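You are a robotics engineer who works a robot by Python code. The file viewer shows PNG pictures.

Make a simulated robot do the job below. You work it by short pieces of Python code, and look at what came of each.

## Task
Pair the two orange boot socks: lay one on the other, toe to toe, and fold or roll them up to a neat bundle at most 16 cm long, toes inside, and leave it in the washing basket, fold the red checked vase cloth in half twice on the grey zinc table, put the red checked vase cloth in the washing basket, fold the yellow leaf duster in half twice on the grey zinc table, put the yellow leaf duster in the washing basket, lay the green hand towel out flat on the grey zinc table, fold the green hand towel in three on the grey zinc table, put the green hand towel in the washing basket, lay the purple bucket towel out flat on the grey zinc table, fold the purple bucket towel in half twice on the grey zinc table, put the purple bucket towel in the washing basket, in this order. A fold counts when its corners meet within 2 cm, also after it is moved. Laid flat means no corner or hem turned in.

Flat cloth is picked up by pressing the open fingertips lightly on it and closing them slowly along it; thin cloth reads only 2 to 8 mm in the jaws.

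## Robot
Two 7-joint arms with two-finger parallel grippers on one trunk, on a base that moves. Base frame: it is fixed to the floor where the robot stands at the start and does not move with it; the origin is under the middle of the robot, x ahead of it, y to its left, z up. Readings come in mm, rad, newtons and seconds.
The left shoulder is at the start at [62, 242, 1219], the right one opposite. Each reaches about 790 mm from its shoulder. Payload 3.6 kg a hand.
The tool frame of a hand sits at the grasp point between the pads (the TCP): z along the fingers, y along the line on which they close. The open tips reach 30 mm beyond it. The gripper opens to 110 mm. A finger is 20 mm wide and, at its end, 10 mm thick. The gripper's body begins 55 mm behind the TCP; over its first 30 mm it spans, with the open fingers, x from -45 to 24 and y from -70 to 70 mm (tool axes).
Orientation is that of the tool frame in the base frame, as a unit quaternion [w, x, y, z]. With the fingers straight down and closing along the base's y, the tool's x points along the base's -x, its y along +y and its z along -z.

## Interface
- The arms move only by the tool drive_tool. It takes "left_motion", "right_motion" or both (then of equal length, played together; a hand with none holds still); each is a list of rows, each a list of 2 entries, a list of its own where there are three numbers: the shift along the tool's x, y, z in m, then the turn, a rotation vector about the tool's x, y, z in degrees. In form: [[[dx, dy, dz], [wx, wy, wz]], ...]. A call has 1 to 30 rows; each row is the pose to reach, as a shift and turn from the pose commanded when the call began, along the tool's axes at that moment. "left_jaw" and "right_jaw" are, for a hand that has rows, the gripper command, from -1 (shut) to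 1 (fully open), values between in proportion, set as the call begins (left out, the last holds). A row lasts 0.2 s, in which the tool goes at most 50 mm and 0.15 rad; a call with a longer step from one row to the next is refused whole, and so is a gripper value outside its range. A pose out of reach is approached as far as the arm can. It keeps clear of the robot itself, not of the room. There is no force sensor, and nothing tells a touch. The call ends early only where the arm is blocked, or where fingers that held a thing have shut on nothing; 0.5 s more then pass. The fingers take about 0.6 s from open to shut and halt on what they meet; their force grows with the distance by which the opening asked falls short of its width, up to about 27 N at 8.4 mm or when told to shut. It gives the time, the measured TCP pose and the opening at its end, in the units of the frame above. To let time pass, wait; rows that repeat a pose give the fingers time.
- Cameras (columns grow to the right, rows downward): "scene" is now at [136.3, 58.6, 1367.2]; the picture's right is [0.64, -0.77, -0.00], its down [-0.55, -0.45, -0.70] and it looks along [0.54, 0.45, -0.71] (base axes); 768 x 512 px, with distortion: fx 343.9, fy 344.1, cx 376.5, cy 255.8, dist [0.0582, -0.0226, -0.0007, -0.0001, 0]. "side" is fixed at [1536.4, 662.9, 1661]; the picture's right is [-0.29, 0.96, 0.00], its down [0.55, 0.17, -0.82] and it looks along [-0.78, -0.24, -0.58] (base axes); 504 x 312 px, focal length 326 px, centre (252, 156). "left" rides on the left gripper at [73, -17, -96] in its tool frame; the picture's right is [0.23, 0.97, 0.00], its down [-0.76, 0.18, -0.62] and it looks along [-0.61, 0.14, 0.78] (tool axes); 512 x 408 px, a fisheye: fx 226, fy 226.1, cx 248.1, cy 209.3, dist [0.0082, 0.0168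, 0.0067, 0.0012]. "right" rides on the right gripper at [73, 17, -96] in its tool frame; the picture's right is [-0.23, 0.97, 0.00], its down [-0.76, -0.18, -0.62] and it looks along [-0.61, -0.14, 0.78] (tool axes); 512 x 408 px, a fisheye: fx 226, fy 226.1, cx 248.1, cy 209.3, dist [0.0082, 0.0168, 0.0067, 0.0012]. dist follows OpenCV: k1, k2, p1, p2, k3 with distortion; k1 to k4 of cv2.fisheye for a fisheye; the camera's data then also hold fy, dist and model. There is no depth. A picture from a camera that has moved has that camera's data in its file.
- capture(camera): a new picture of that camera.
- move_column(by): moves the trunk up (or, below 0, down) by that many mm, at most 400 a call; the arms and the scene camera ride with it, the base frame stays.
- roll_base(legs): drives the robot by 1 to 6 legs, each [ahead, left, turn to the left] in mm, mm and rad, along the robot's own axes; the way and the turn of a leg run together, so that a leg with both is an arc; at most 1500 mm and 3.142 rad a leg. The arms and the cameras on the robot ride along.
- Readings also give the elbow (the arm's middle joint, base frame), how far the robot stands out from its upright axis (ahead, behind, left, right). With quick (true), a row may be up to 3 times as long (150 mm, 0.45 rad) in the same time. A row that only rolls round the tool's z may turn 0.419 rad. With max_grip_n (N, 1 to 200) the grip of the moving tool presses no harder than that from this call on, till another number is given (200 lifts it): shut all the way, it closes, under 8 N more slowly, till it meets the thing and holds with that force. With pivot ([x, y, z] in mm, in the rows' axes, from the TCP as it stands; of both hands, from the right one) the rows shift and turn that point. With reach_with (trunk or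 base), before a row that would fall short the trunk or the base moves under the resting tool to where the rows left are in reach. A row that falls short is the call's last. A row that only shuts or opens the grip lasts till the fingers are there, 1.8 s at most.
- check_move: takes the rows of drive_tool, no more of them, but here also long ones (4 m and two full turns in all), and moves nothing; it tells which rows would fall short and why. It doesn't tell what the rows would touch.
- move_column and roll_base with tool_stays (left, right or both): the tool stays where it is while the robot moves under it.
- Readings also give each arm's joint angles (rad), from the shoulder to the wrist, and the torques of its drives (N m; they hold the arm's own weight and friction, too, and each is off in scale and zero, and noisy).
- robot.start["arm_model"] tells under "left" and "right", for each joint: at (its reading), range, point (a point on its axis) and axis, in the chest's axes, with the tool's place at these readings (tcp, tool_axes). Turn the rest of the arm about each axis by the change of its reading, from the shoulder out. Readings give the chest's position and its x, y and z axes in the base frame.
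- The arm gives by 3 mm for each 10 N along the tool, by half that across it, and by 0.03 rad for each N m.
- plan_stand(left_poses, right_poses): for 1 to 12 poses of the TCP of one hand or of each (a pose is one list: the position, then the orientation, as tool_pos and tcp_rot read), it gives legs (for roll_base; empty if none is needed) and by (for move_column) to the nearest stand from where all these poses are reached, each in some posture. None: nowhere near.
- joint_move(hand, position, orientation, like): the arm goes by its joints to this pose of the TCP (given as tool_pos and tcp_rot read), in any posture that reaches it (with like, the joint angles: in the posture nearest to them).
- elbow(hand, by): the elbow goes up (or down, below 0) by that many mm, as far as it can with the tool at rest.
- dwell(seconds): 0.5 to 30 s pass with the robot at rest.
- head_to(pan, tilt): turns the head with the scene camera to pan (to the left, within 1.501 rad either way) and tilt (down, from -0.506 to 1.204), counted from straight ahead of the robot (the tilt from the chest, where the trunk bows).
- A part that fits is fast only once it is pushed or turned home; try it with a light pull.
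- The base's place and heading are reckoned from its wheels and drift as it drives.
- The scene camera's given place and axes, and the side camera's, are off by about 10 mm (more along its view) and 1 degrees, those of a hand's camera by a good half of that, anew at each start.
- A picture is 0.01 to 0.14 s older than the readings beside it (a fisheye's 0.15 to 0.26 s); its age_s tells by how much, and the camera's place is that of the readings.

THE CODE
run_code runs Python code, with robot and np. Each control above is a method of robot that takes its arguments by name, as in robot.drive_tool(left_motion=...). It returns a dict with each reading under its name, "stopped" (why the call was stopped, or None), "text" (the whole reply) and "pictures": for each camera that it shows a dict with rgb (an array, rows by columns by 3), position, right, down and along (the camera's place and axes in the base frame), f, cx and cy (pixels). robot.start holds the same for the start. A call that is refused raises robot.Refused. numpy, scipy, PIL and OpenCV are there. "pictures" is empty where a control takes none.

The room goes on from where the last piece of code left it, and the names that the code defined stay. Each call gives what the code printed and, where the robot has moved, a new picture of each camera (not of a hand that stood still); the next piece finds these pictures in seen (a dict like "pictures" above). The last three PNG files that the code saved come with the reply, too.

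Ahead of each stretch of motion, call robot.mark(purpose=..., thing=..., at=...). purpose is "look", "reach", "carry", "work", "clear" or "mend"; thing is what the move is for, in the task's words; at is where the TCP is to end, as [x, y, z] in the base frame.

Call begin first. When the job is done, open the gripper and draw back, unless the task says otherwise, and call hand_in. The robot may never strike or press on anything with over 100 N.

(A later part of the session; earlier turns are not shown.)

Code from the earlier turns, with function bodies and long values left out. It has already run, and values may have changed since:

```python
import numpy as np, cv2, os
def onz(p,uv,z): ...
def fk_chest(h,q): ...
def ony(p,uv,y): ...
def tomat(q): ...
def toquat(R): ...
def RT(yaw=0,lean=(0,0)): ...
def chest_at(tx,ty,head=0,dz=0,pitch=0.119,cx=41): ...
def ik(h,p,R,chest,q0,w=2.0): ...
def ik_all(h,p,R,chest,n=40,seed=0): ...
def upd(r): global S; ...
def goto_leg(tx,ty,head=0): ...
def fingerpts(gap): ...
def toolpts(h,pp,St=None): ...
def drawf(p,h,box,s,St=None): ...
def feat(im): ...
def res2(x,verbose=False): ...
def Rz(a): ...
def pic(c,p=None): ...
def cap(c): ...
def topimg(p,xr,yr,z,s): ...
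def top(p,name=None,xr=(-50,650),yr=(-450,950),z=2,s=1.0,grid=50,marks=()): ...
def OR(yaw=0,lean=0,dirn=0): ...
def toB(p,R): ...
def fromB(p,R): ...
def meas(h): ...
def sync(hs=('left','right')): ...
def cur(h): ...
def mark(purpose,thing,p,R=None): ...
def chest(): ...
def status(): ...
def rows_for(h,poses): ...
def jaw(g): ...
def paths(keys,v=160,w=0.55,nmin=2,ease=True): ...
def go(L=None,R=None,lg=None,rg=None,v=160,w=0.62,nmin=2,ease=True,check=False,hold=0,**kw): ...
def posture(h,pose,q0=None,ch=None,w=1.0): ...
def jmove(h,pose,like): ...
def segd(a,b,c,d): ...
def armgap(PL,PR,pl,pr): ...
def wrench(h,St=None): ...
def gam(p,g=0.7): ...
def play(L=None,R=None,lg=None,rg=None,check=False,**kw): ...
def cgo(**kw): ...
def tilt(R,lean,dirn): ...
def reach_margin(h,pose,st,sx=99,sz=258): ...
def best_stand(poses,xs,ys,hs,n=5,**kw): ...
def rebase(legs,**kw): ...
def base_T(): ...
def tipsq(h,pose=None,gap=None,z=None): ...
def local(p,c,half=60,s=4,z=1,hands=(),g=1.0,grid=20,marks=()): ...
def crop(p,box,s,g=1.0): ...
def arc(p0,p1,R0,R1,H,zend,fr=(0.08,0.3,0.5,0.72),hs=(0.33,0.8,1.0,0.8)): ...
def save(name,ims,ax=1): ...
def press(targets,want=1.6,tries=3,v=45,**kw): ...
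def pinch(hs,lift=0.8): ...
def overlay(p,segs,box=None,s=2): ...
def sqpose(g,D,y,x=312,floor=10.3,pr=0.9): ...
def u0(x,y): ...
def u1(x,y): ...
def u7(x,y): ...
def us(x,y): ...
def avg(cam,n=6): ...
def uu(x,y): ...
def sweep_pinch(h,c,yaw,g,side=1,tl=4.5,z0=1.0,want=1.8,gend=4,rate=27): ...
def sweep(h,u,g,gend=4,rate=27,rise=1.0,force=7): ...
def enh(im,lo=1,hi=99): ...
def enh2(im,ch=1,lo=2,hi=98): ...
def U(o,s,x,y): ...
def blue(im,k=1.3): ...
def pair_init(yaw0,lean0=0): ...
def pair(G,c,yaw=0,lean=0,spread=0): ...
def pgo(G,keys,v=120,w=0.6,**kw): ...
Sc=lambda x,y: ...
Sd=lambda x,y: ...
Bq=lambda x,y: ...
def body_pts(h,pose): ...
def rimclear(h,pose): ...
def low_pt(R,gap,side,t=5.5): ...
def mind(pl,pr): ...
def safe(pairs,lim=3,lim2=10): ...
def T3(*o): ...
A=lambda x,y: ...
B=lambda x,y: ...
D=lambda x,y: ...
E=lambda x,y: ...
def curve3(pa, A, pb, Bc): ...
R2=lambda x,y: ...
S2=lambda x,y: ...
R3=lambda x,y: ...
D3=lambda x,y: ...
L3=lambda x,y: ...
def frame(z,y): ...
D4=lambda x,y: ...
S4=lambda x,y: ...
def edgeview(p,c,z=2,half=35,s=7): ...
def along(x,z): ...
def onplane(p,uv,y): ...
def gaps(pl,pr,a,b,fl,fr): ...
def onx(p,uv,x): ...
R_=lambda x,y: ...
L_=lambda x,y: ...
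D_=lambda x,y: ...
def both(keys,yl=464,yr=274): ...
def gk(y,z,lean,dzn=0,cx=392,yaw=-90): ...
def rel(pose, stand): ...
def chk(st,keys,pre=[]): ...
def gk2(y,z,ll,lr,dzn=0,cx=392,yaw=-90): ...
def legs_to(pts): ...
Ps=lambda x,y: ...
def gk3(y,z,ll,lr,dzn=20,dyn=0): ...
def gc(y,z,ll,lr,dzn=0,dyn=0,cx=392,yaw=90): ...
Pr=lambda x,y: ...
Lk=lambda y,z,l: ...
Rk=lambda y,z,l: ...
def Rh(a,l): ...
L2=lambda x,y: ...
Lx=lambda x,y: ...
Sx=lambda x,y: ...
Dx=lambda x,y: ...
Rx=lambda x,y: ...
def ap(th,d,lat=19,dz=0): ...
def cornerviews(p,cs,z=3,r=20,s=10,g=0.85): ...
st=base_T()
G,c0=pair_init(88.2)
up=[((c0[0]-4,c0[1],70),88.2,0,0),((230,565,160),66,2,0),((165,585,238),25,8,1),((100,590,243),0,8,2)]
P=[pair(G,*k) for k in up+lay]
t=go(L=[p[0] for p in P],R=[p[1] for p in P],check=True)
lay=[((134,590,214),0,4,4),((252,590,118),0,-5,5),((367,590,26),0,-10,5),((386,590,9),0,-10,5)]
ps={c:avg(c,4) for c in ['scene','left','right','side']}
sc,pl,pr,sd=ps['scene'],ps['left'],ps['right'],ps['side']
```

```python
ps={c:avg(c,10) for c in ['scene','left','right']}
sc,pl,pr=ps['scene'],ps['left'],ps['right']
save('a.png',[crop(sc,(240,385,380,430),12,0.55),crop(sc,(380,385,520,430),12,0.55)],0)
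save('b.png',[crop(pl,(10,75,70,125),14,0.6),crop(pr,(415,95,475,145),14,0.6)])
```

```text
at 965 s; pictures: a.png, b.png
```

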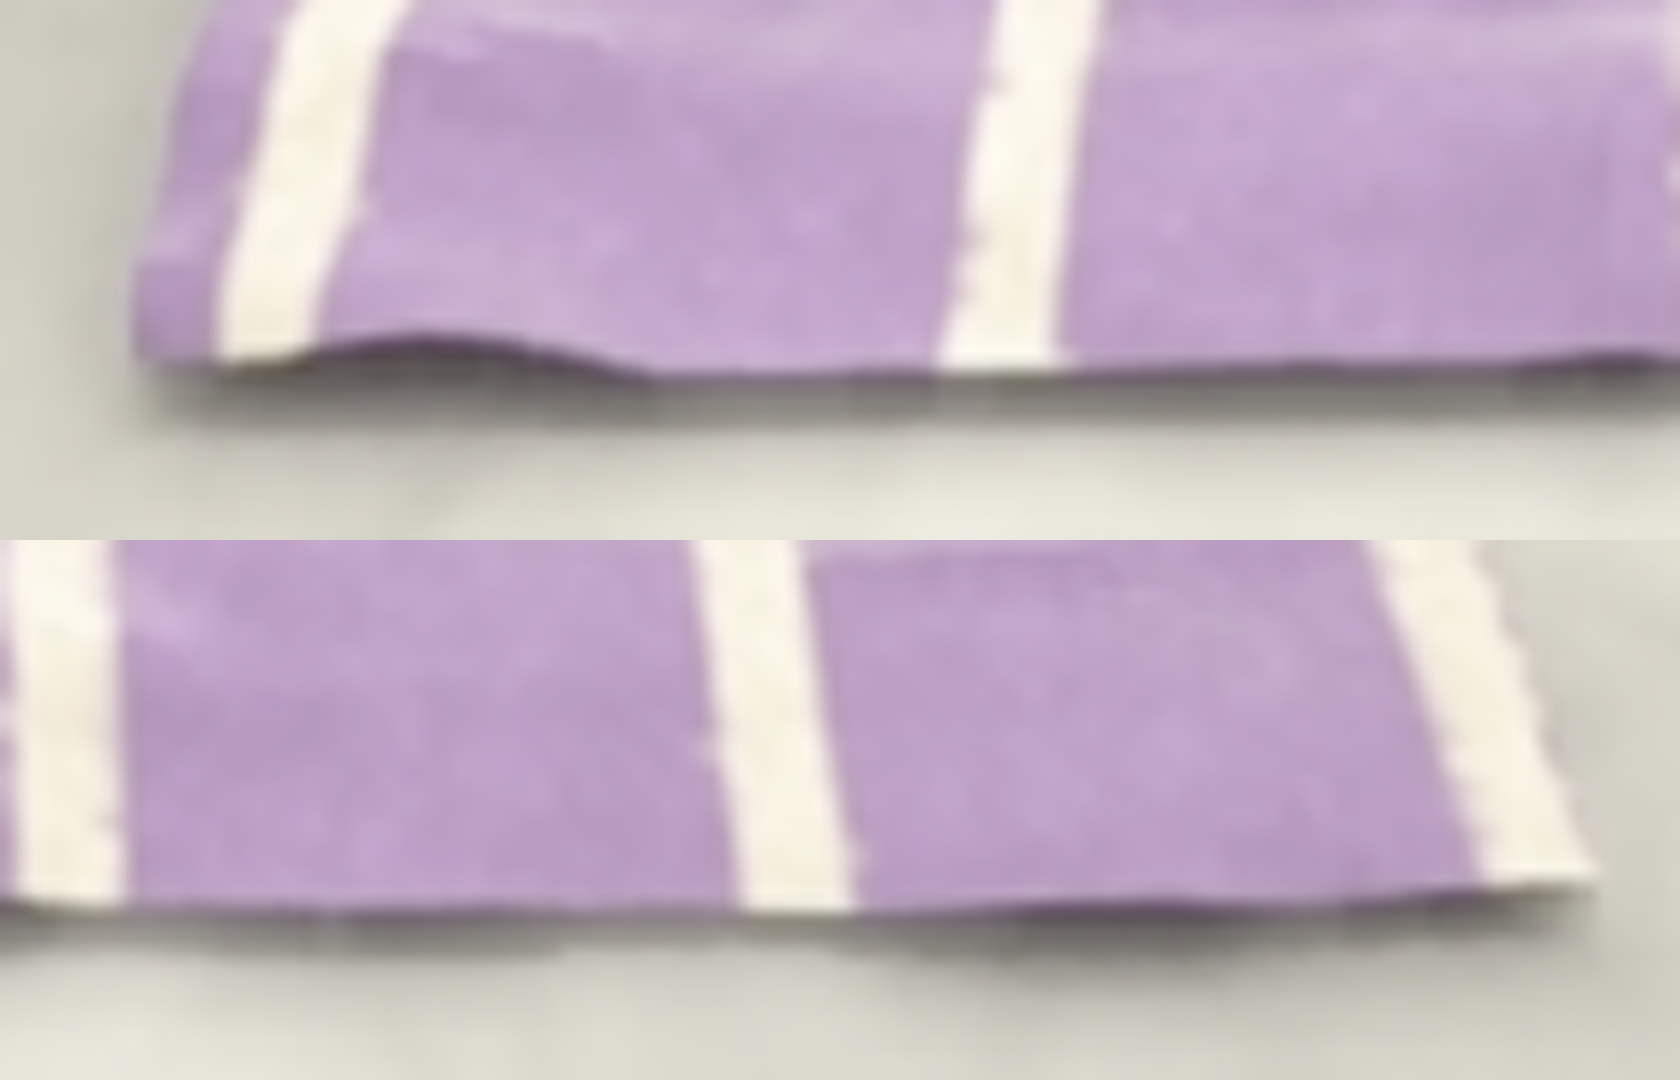

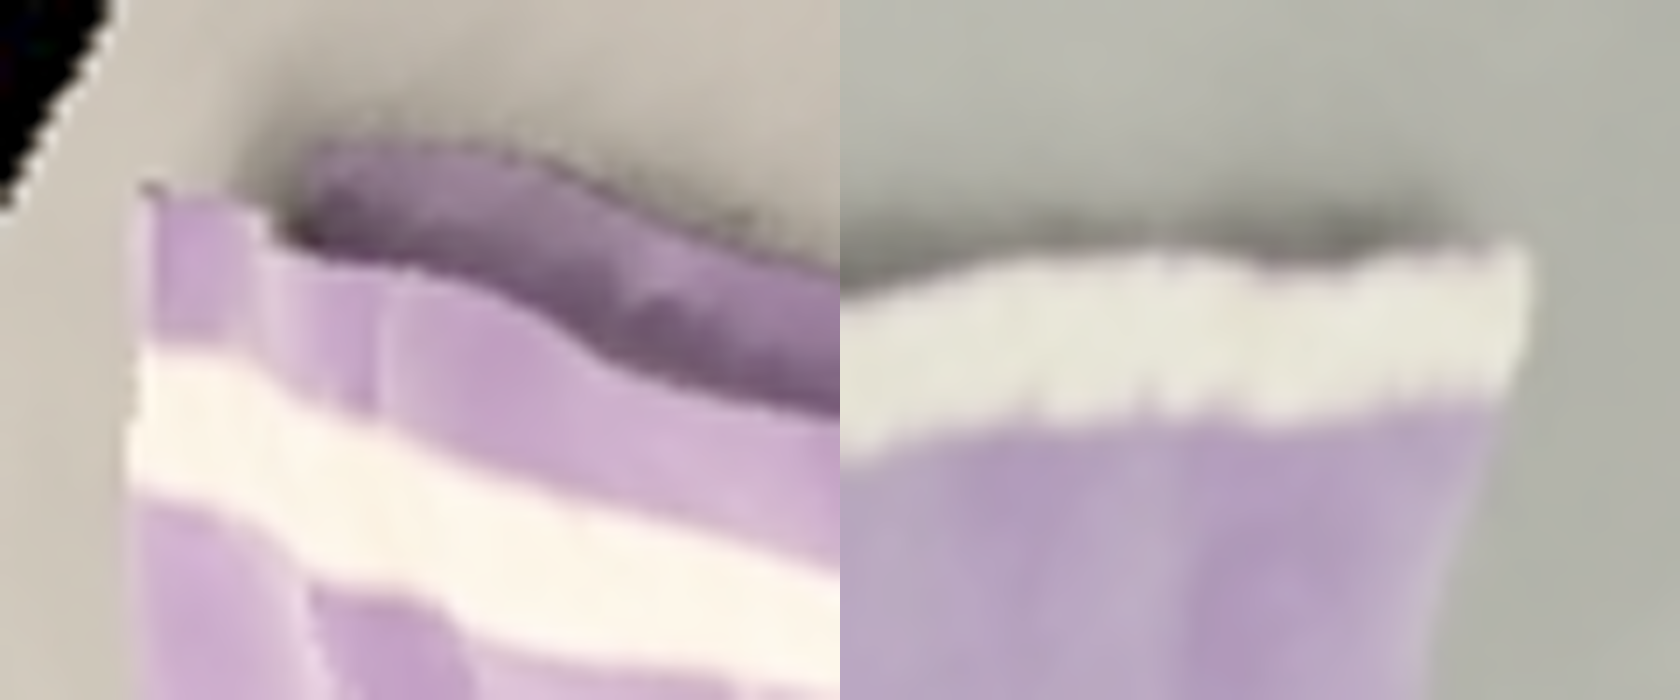

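```python
print('top L',T3((sc,U((240,385),12,137,355)),(pl,U((10,75),14,145,190))))
print('top R',T3((sc,U((380,385),12,1595,335)),(pr,U((415,95),14,690,250))))
for z in (1,3,6): print(z,'bottom L',onz(pl,[U((10,75),14,305,160)],z).round(1),'shadow end R',onz(pr,[U((415,95),14,610,220)],z).round(1))
print(pl['position'],pr['position'],sc['position'])
```

```text
top L (array([162.6, 742.5,   8.6]), array([1.1, 1.1]))
top R (array([161.3, 443.6,   6.4]), array([0., 0.]))
1 bottom L [[169.5 744.5   1. ]] shadow end R [[164.3 443.1   1. ]]
3 bottom L [[172.8 745.3   3. ]] shadow end R [[167.6 442.4   3. ]]
6 bottom L [[177.8 746.5   6. ]] shadow end R [[172.5 441.3   6. ]]
[381.11511723 793.65392995 129.35186022] [393.2067189  393.28737081 139.24915518] [-23.80453847 599.28388152 402.54929455]
at 965 s; pictures: none, as the robot has not moved
```

```python
mark('clear','purple bucket towel',(386,460,60),cur('right')[1])
play(L=[cur('left')],R=[cur('right')],lg=30,rg=30)
pgo(G,[((389,590,22),0,-8,5),((386,590,58),0,-3,5)],v=90)
ps={c:avg(c,6) for c in ['scene','left','right','side']}
sc,pl,pr,sd=ps['scene'],ps['left'],ps['right'],ps['side']
P0=dict(ps)
save('a.png',[top(gam(sc,0.85),xr=(130,440),yr=(410,770),z=6,s=4,grid=20)])
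save('b.png',[top(gam(pl,0.85),xr=(140,430),yr=(680,780),z=5,s=5,grid=20),top(gam(pr,0.85),xr=(140,430),yr=(400,500),z=5,s=5,grid=20)])
```

```text
at 967 s; pictures: scene, right, left, side, a.png, b.png
```

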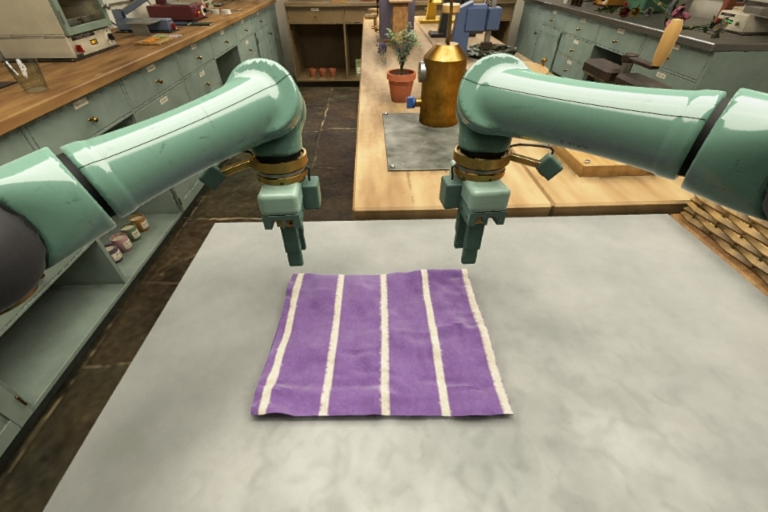

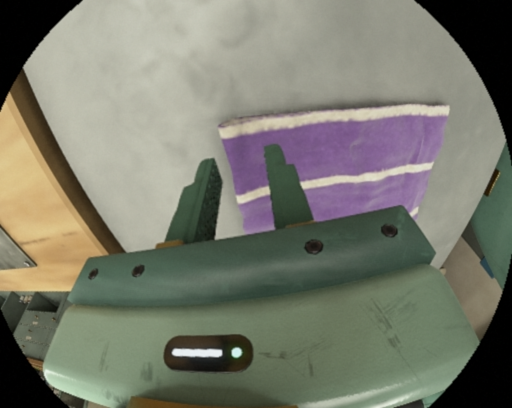

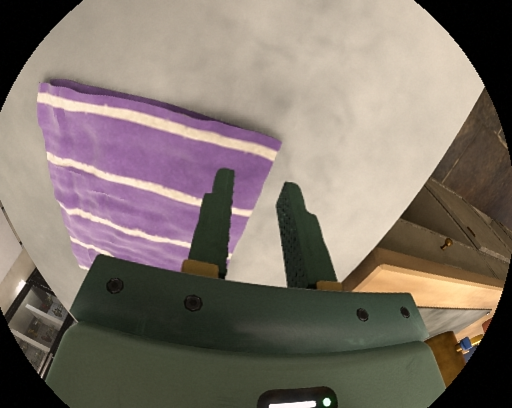

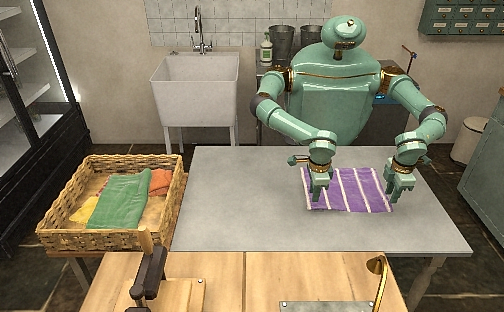

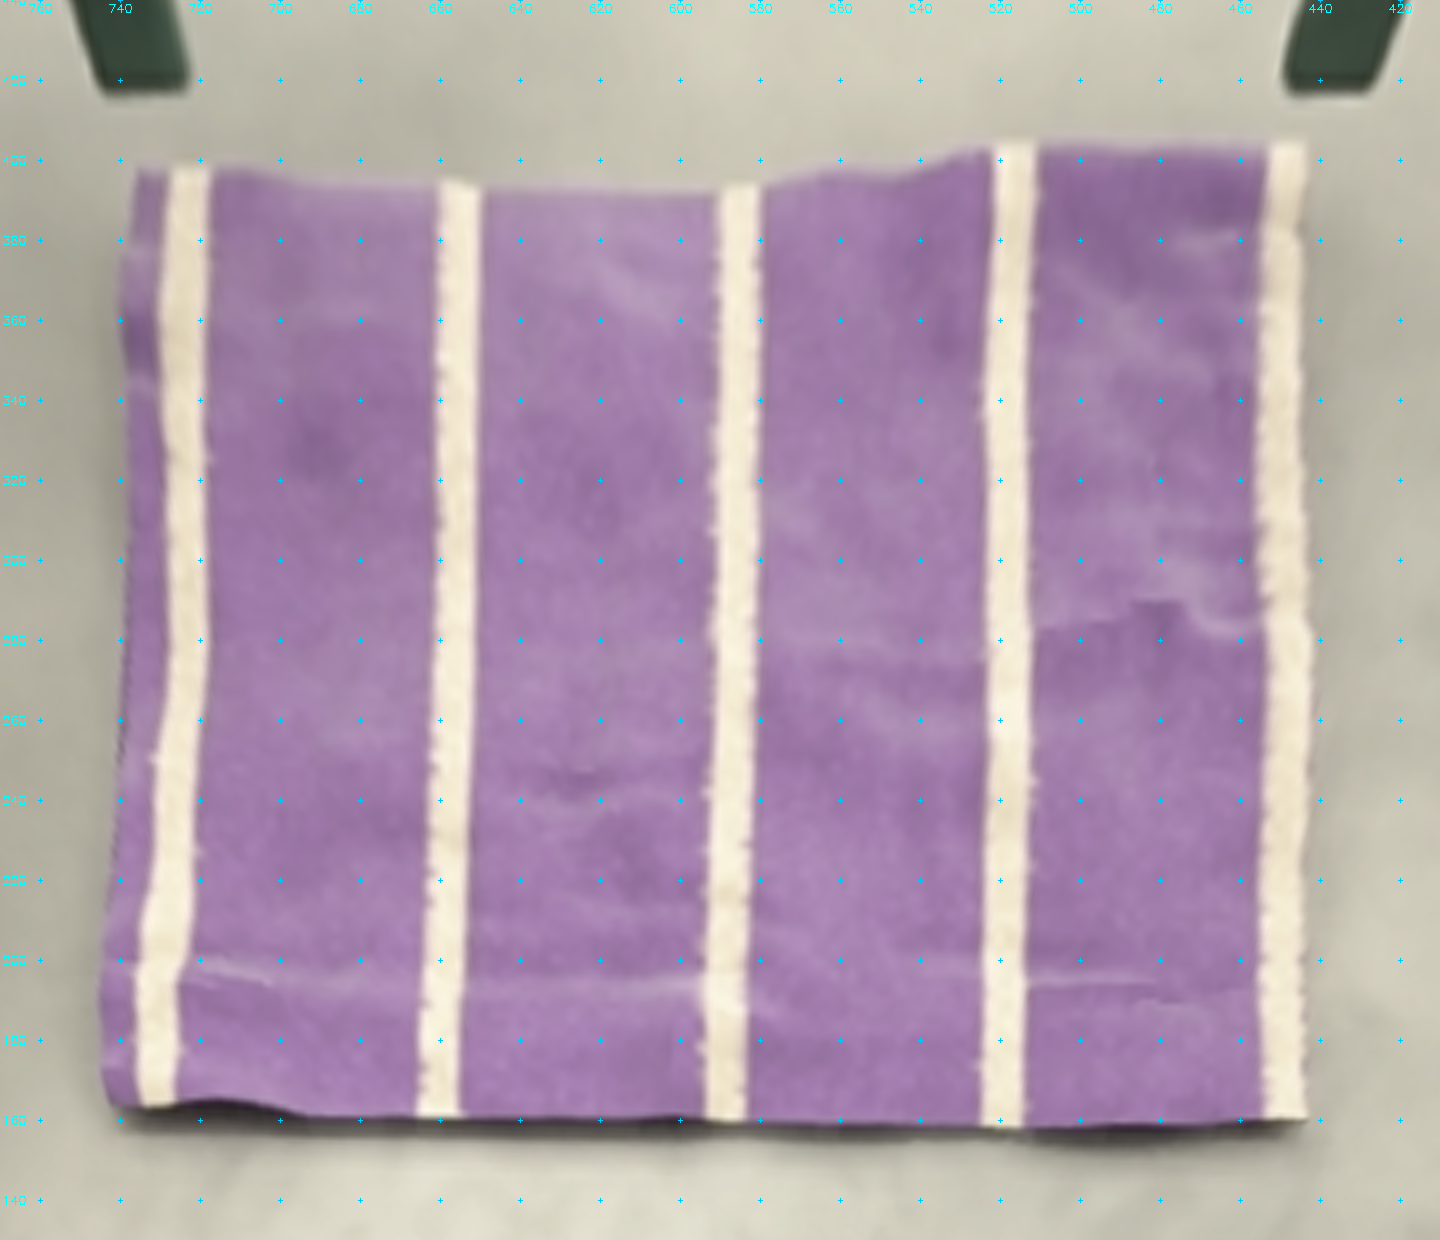

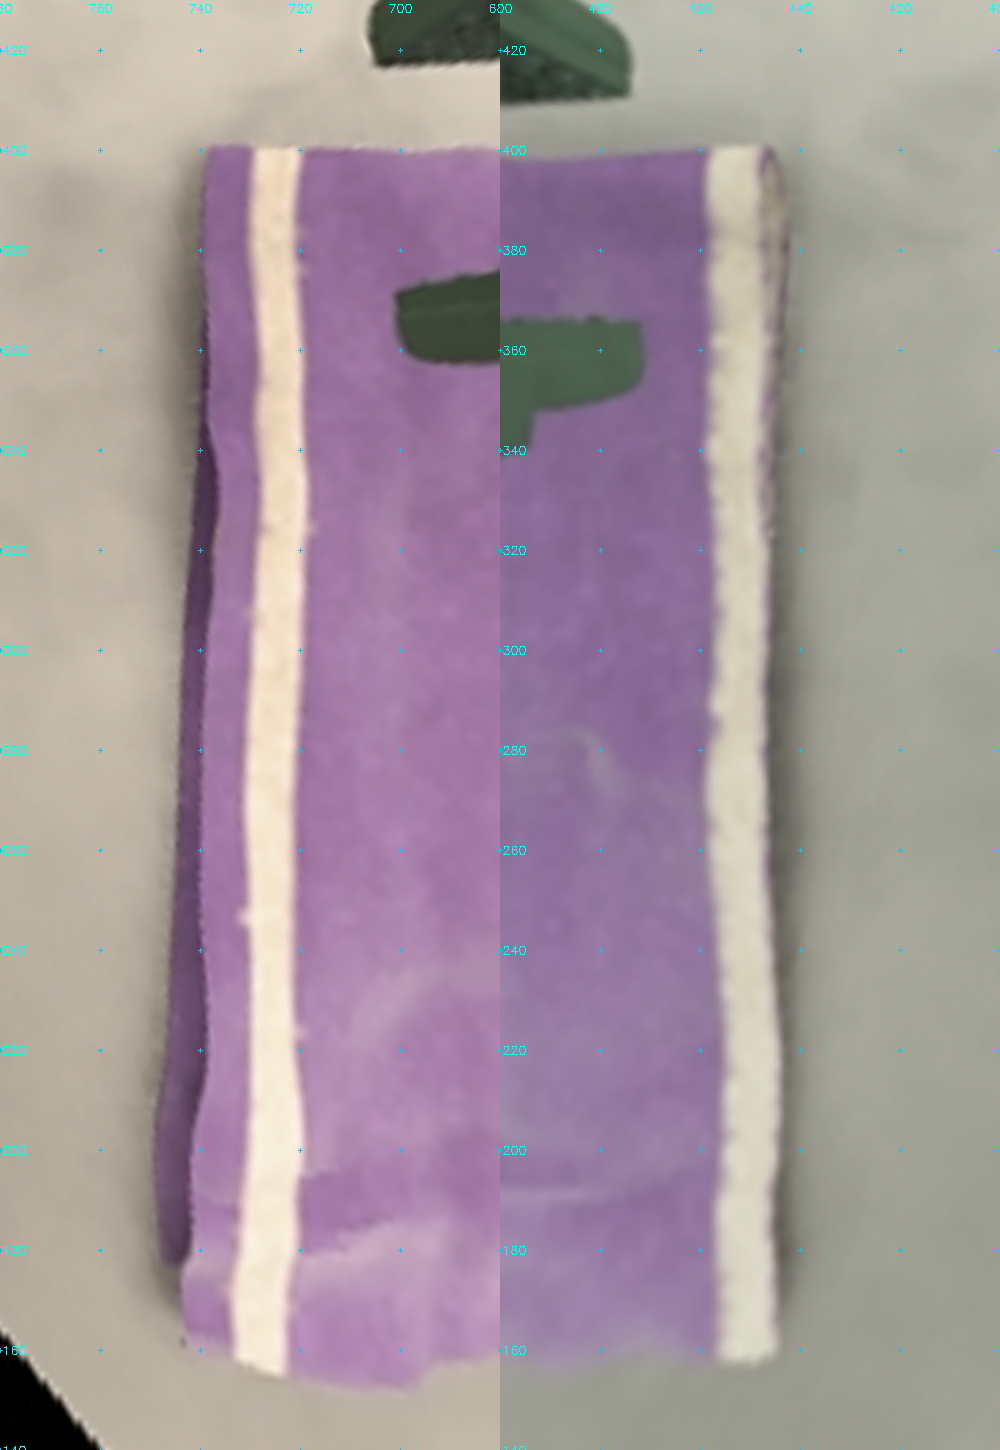

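```python
RL2=OR(-1,0,0); RR2=OR(179,0,0)
Lp=[(np.array([290.,690,75]),OR(-50,0,0)),(np.array([183.,589,60]),RL2)]
Rp=[(np.array([385.,500,70]),OR(130,0,0)),(np.array([374.,585,60]),RR2)]
o=paths({'left':Lp,'right':Rp},170,0.65); print(min(mind(a,b) for a,b in zip(o['left'],o['right'])))
mark('reach','purple bucket towel',(376,585,5),RR2)
cgo(L=Lp,R=Rp,lg=58,rg=58,v=170,w=0.65)
status()
ps={c:avg(c,6) for c in ['scene','left','right','side']}
sc,pl,pr,sd=ps['scene'],ps['left'],ps['right'],ps['side']
save('a.png',[top(gam(pr,0.85),xr=(310,420),yr=(420,770),z=6,s=4.5,grid=10),top(gam(pl,0.85),xr=(140,250),yr=(420,770),z=6,s=4.5,grid=10)],0)
```

```text
89.1180241964132
left tip [182.9 589.3  60.3] err [-0.1  0.3  0.3] rot [-0.2 -0.1 -0.1] gap 57.5 q [ 2.02  0.2  -1.73  1.85  2.26 -1.68  2.11] tau [13.   1.4  4.4 -1.   0.   0.1  0.2] el [166. 876. 324.]
right tip [373.7 585.1  59.9] err [-0.3  0.1 -0.1] rot [-0.2  0.3 -0.1] gap 58.5 q [ 1.78  0.02 -1.46  0.93  2.18 -2.04 -1.54] tau [17.8  0.3  6.2  0.5 -0.2  0.1  0. ] el [172. 379. 259.]
at 971 s; pictures: scene, right, left, side, a.png
```

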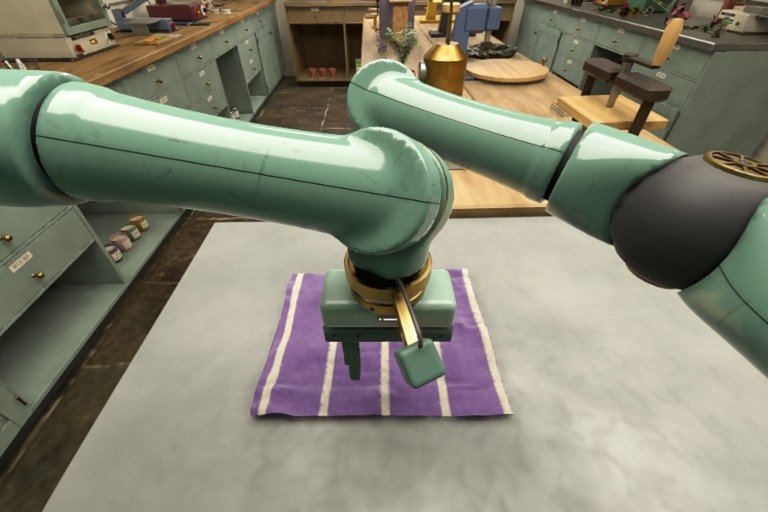

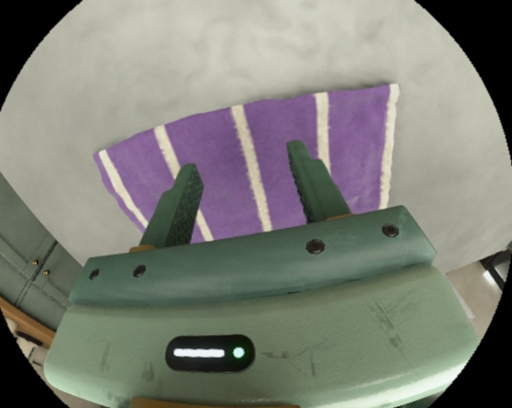

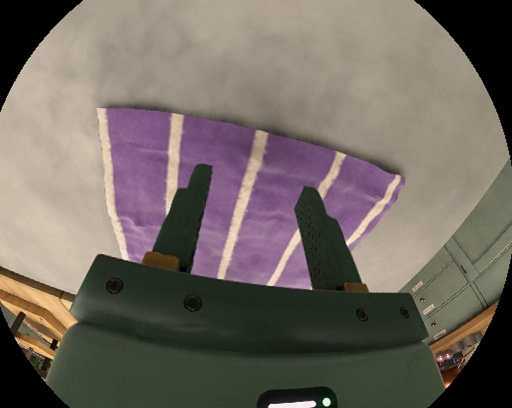

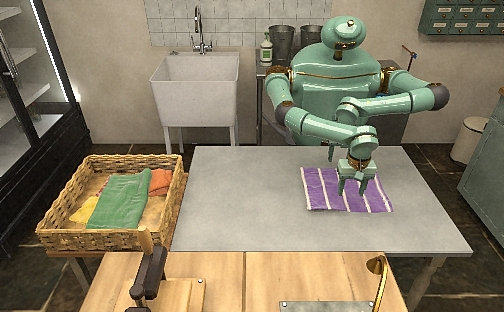

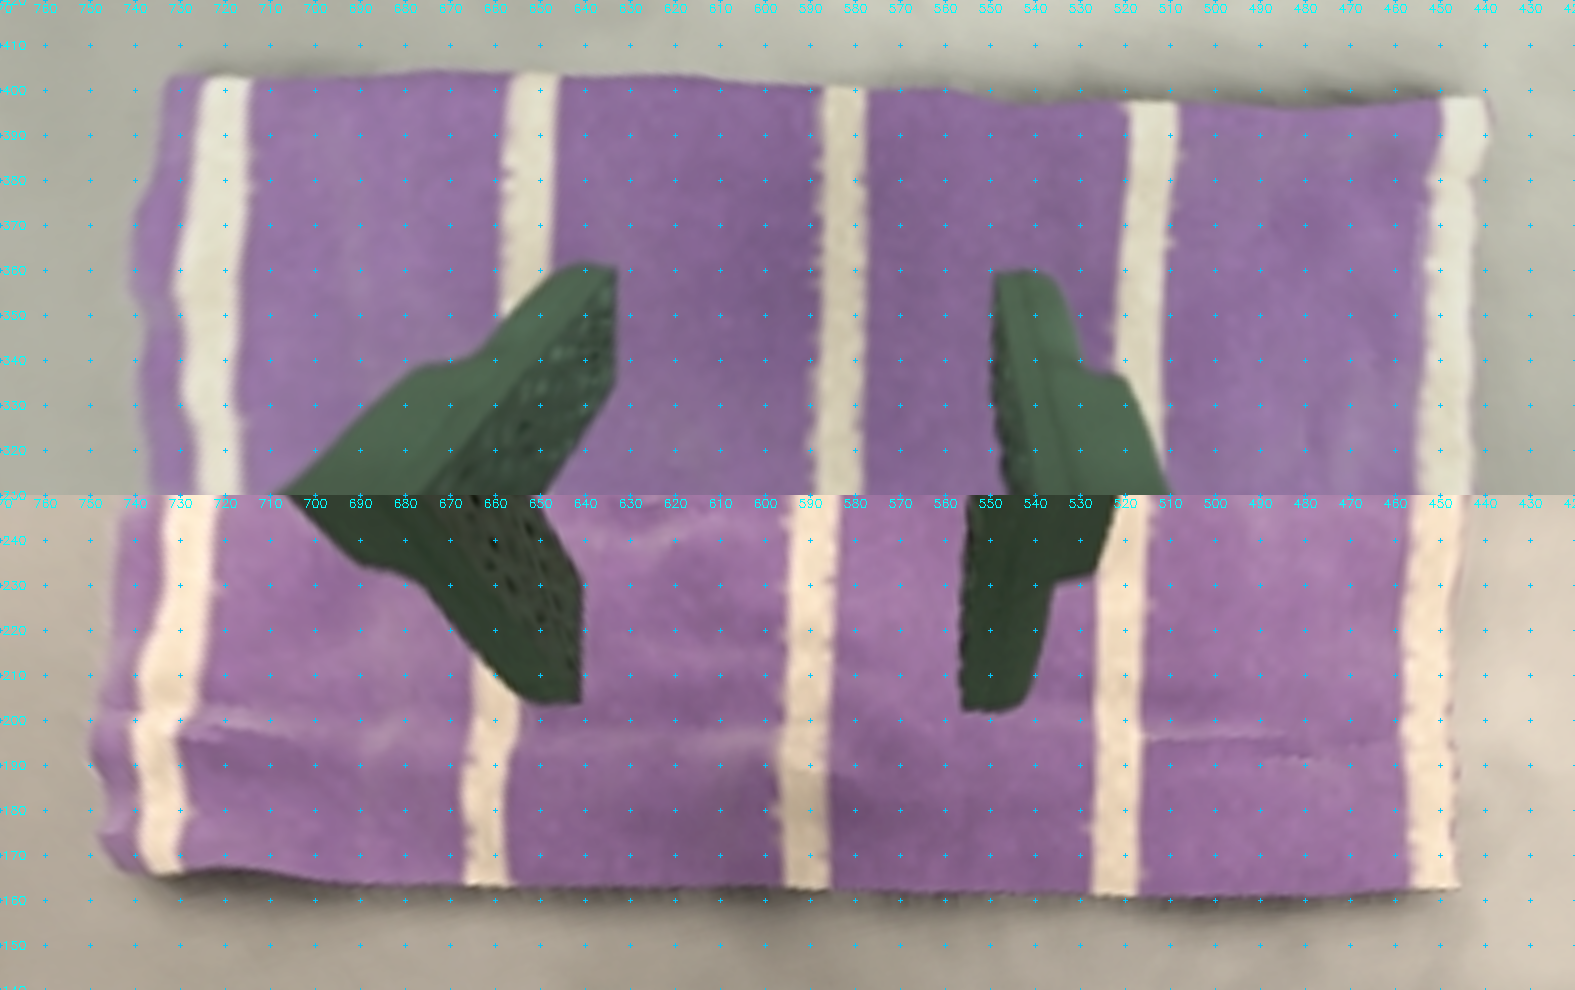

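```python
nl=[184.,590.3]; fr_=[380.,583.9]
RL2=OR(-1.5,0,0); RR2=OR(178.5,0,0)
cgo(L=[(np.r_[nl,20],RL2)],R=[(np.r_[fr_,20],RR2)],v=90)
press({'left':(nl,1.2,RL2),'right':(fr_,2.8,RR2)},want=2.3)
status()
ps={c:avg(c,4) for c in ['scene','left','right','side']}
sc,pl,pr,sd=ps['scene'],ps['left'],ps['right'],ps['side']
P1=dict(ps)
save('a.png',[top(gam(pr,0.85),xr=(340,420),yr=(420,770),z=5,s=4.5,grid=10),top(gam(pl,0.85),xr=(140,220),yr=(420,770),z=5,s=4.5,grid=10)],0)
```

```text
z {'left': 1.2, 'right': 2.8} give {'left': 2.8, 'right': 1.5}
left tip [183.3 590.5   4. ] err [-0.7  0.2  2.8] rot [ 0.1 -0.   0.1] gap 57.5 q [ 1.88  0.19 -1.78  1.84  2.1  -1.63  2.1 ] tau [12.1  0.6  3.9 -0.4 -0.1  0.   0.1] el [172. 873. 283.]
right tip [379.3 583.2   4.3] err [-0.7 -0.7  1.5] rot [-0.2  0.3 -0.1] gap 58.5 q [ 1.67  0.01 -1.46  0.88  2.04 -1.93 -1.63] tau [16.6 -1.1  5.6  0.3 -0.1 -0.1 -0. ] el [170. 384. 227.]
at 973 s; pictures: scene, right, left, side, a.png
```

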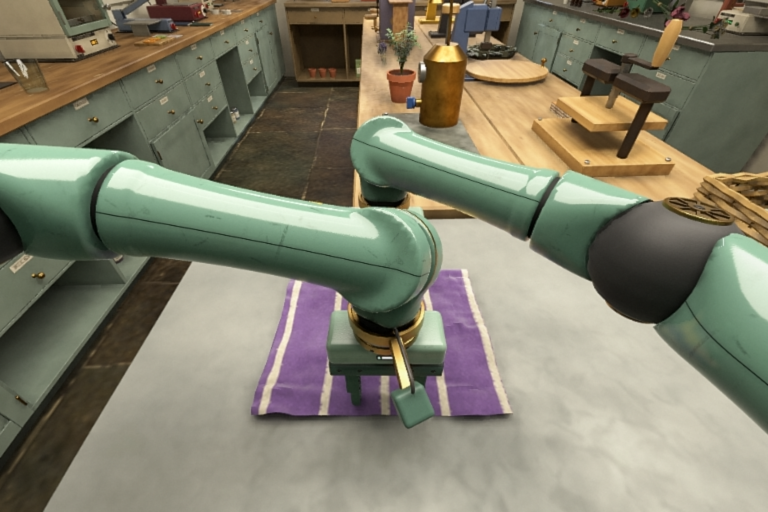

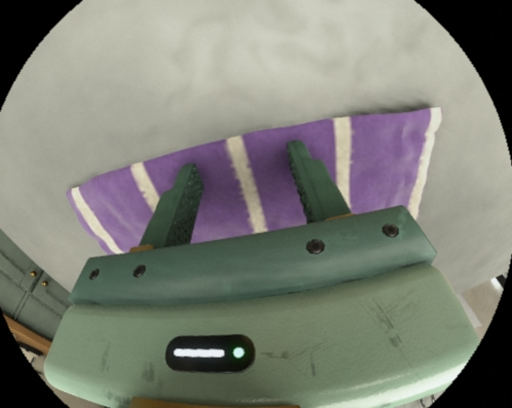

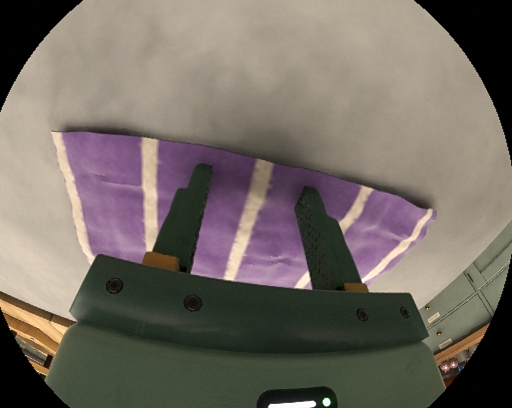

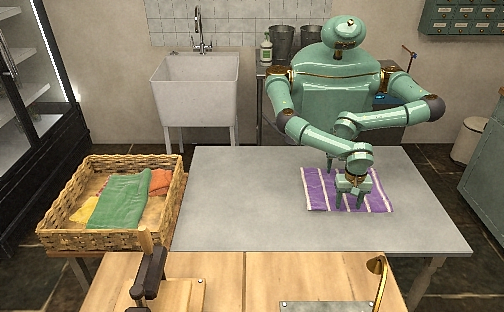

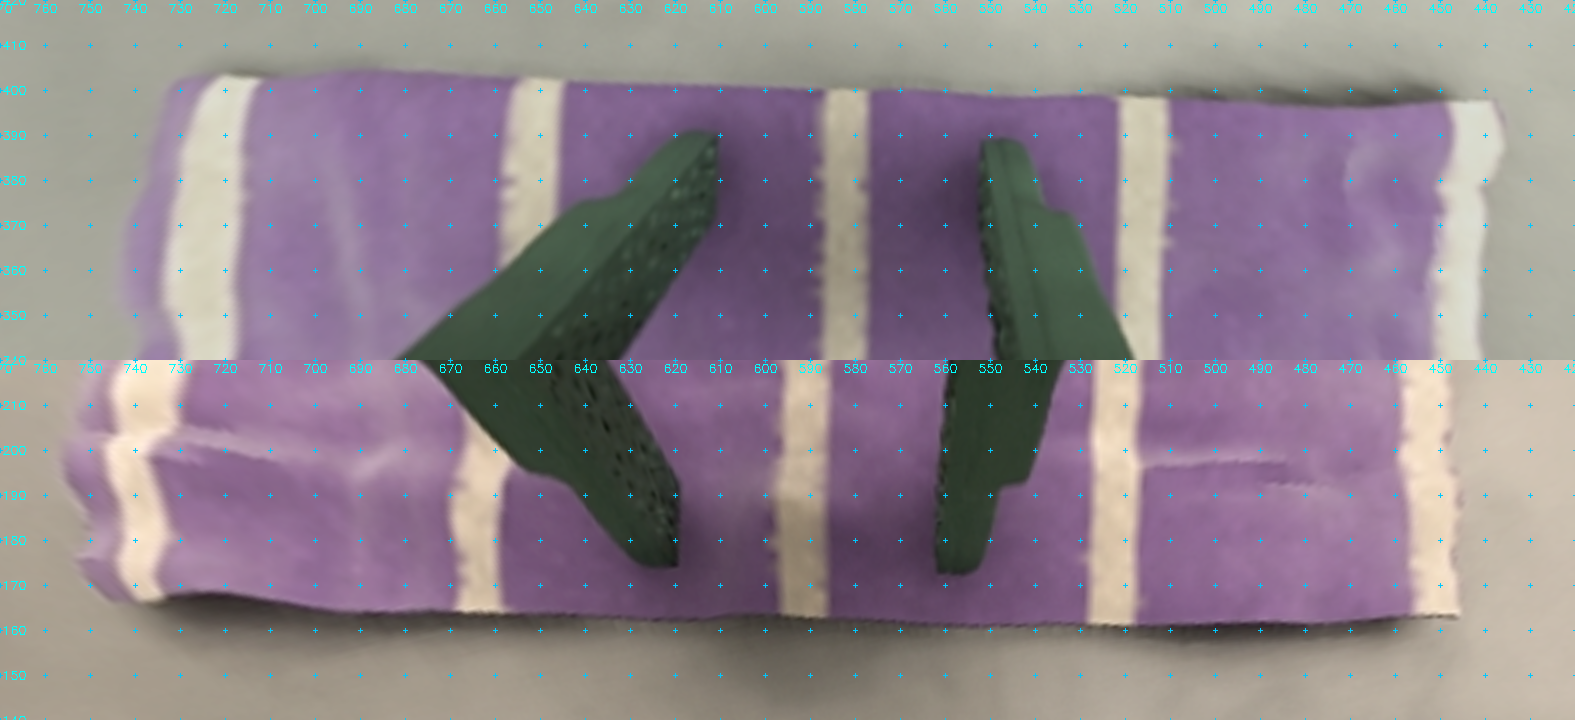

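```python
mark('work','purple bucket towel',(380,584,4),RR2)
p,R=cur('right'); play(R=[(p+[0,0.5,-0.9],R)])
pinch(['left','right'])
ps={c:avg(c,4) for c in ['scene','left','right','side']}
sc,pl,pr,sd=ps['scene'],ps['left'],ps['right'],ps['side']
P2=dict(ps)
save('a.png',[top(gam(pr,0.85),xr=(340,420),yr=(420,770),z=5,s=4.5,grid=10),top(gam(pl,0.85),xr=(140,220),yr=(420,770),z=5,s=4.5,grid=10)],0)
save('b.png',[top(gam(P1['scene'],0.85),xr=(140,420),yr=(420,770),z=6,s=2.4,grid=20),top(gam(sc,0.85),xr=(140,420),yr=(420,770),z=6,s=2.4,grid=20)])
```

```text
gaps {'left': 13.3, 'right': 14.3} {'left': 11.7, 'right': 11.4}
at 978 s; pictures: scene, right, left, side, a.png, b.png
```

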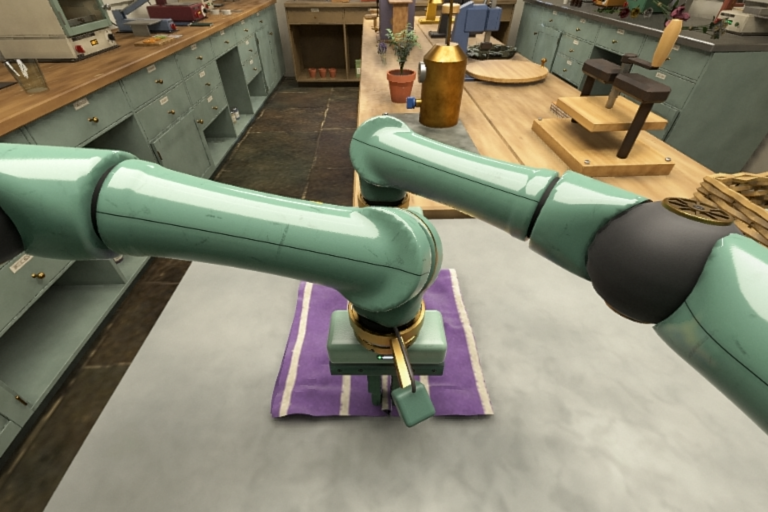

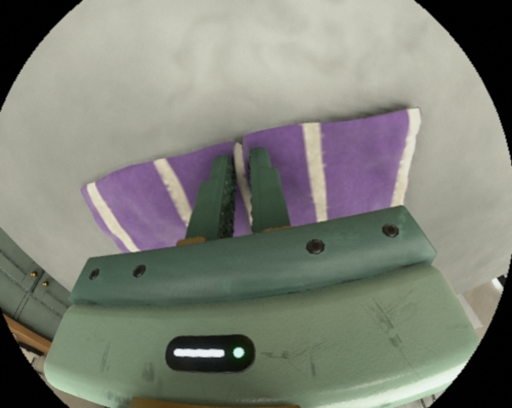

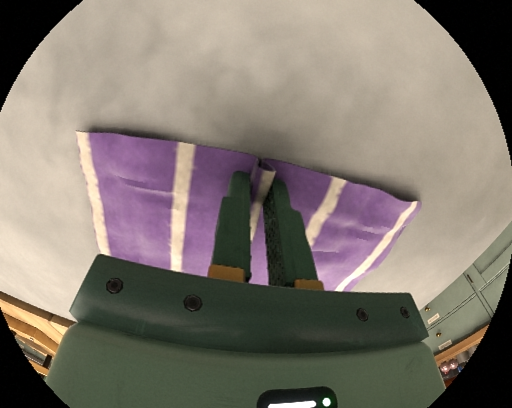

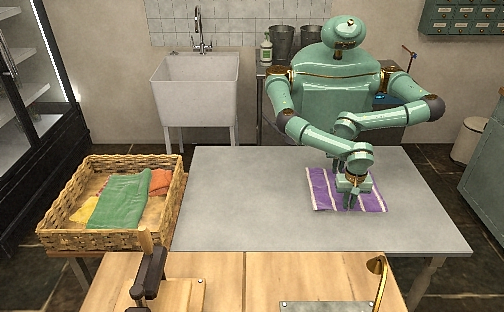

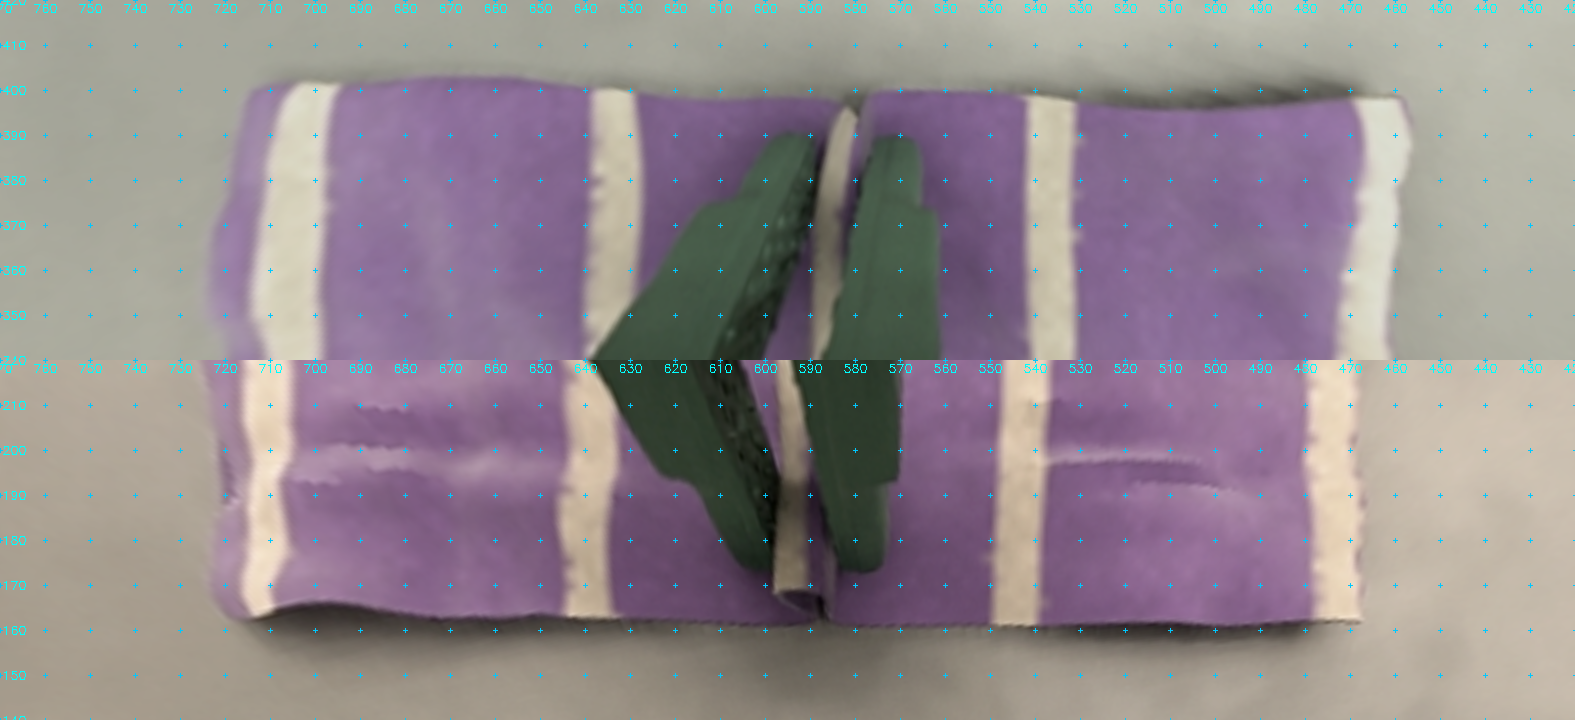

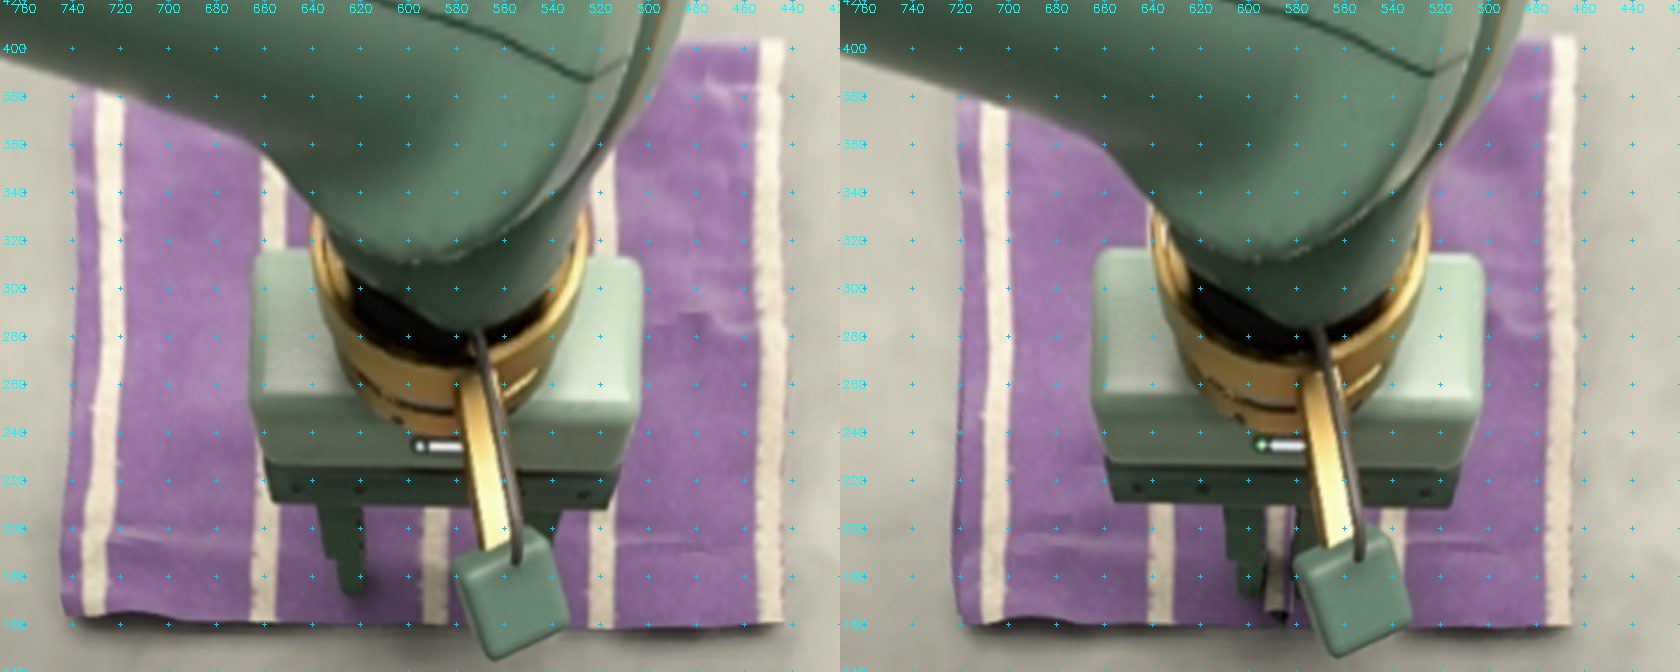

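```python
status()
pl=avg('left',3); pr=avg('right',3); ps=avg('scene',3)
save('a.png',[gam(pl,0.7)['rgb'] if isinstance(gam(pl,0.7),dict) else gam(pl,0.7), gam(pr,0.7)['rgb'] if isinstance(gam(pr,0.7),dict) else gam(pr,0.7)],1)
```

```text
left tip [183.3 589.8   3.9] err [-0.7 -0.5  1.9] rot [-0.1  0.2  0.4] gap 11.7 q [ 1.88  0.19 -1.78  1.84  2.1  -1.62  2.1 ] tau [11.7  1.4  4.   0.3  0.   0.1 -0. ] el [172. 873. 283.]
right tip [379.8 584.6   4.9] err [-0.2  0.2  2.2] rot [-0.1  0.  -0.3] gap 11.4 q [ 1.67  0.   -1.46  0.88  2.04 -1.93 -1.62] tau [15.8 -0.4  5.1  0.7 -0.3  0.2 -0. ] el [170. 385. 226.]
at 978 s; pictures: a.png
```

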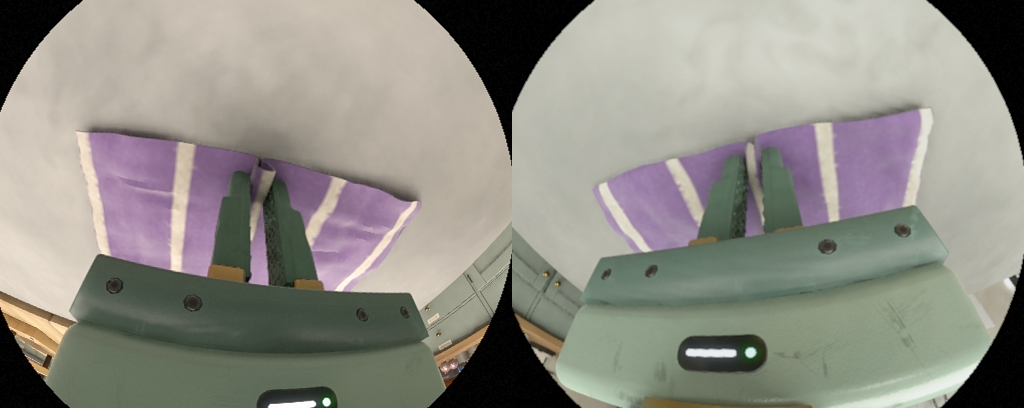

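```python
pl=avg('left',6); pr=avg('right',6)
save('a.png',[crop(pl,(200,130,330,290),6,0.7),crop(pr,(180,115,310,275),6,0.7)],1)
save('b.png',[top(avg('scene',4),xr=(100,460),yr=(400,780),z=3,s=2.5,grid=50)],1)
```

```text
at 978 s; pictures: a.png, b.png
```

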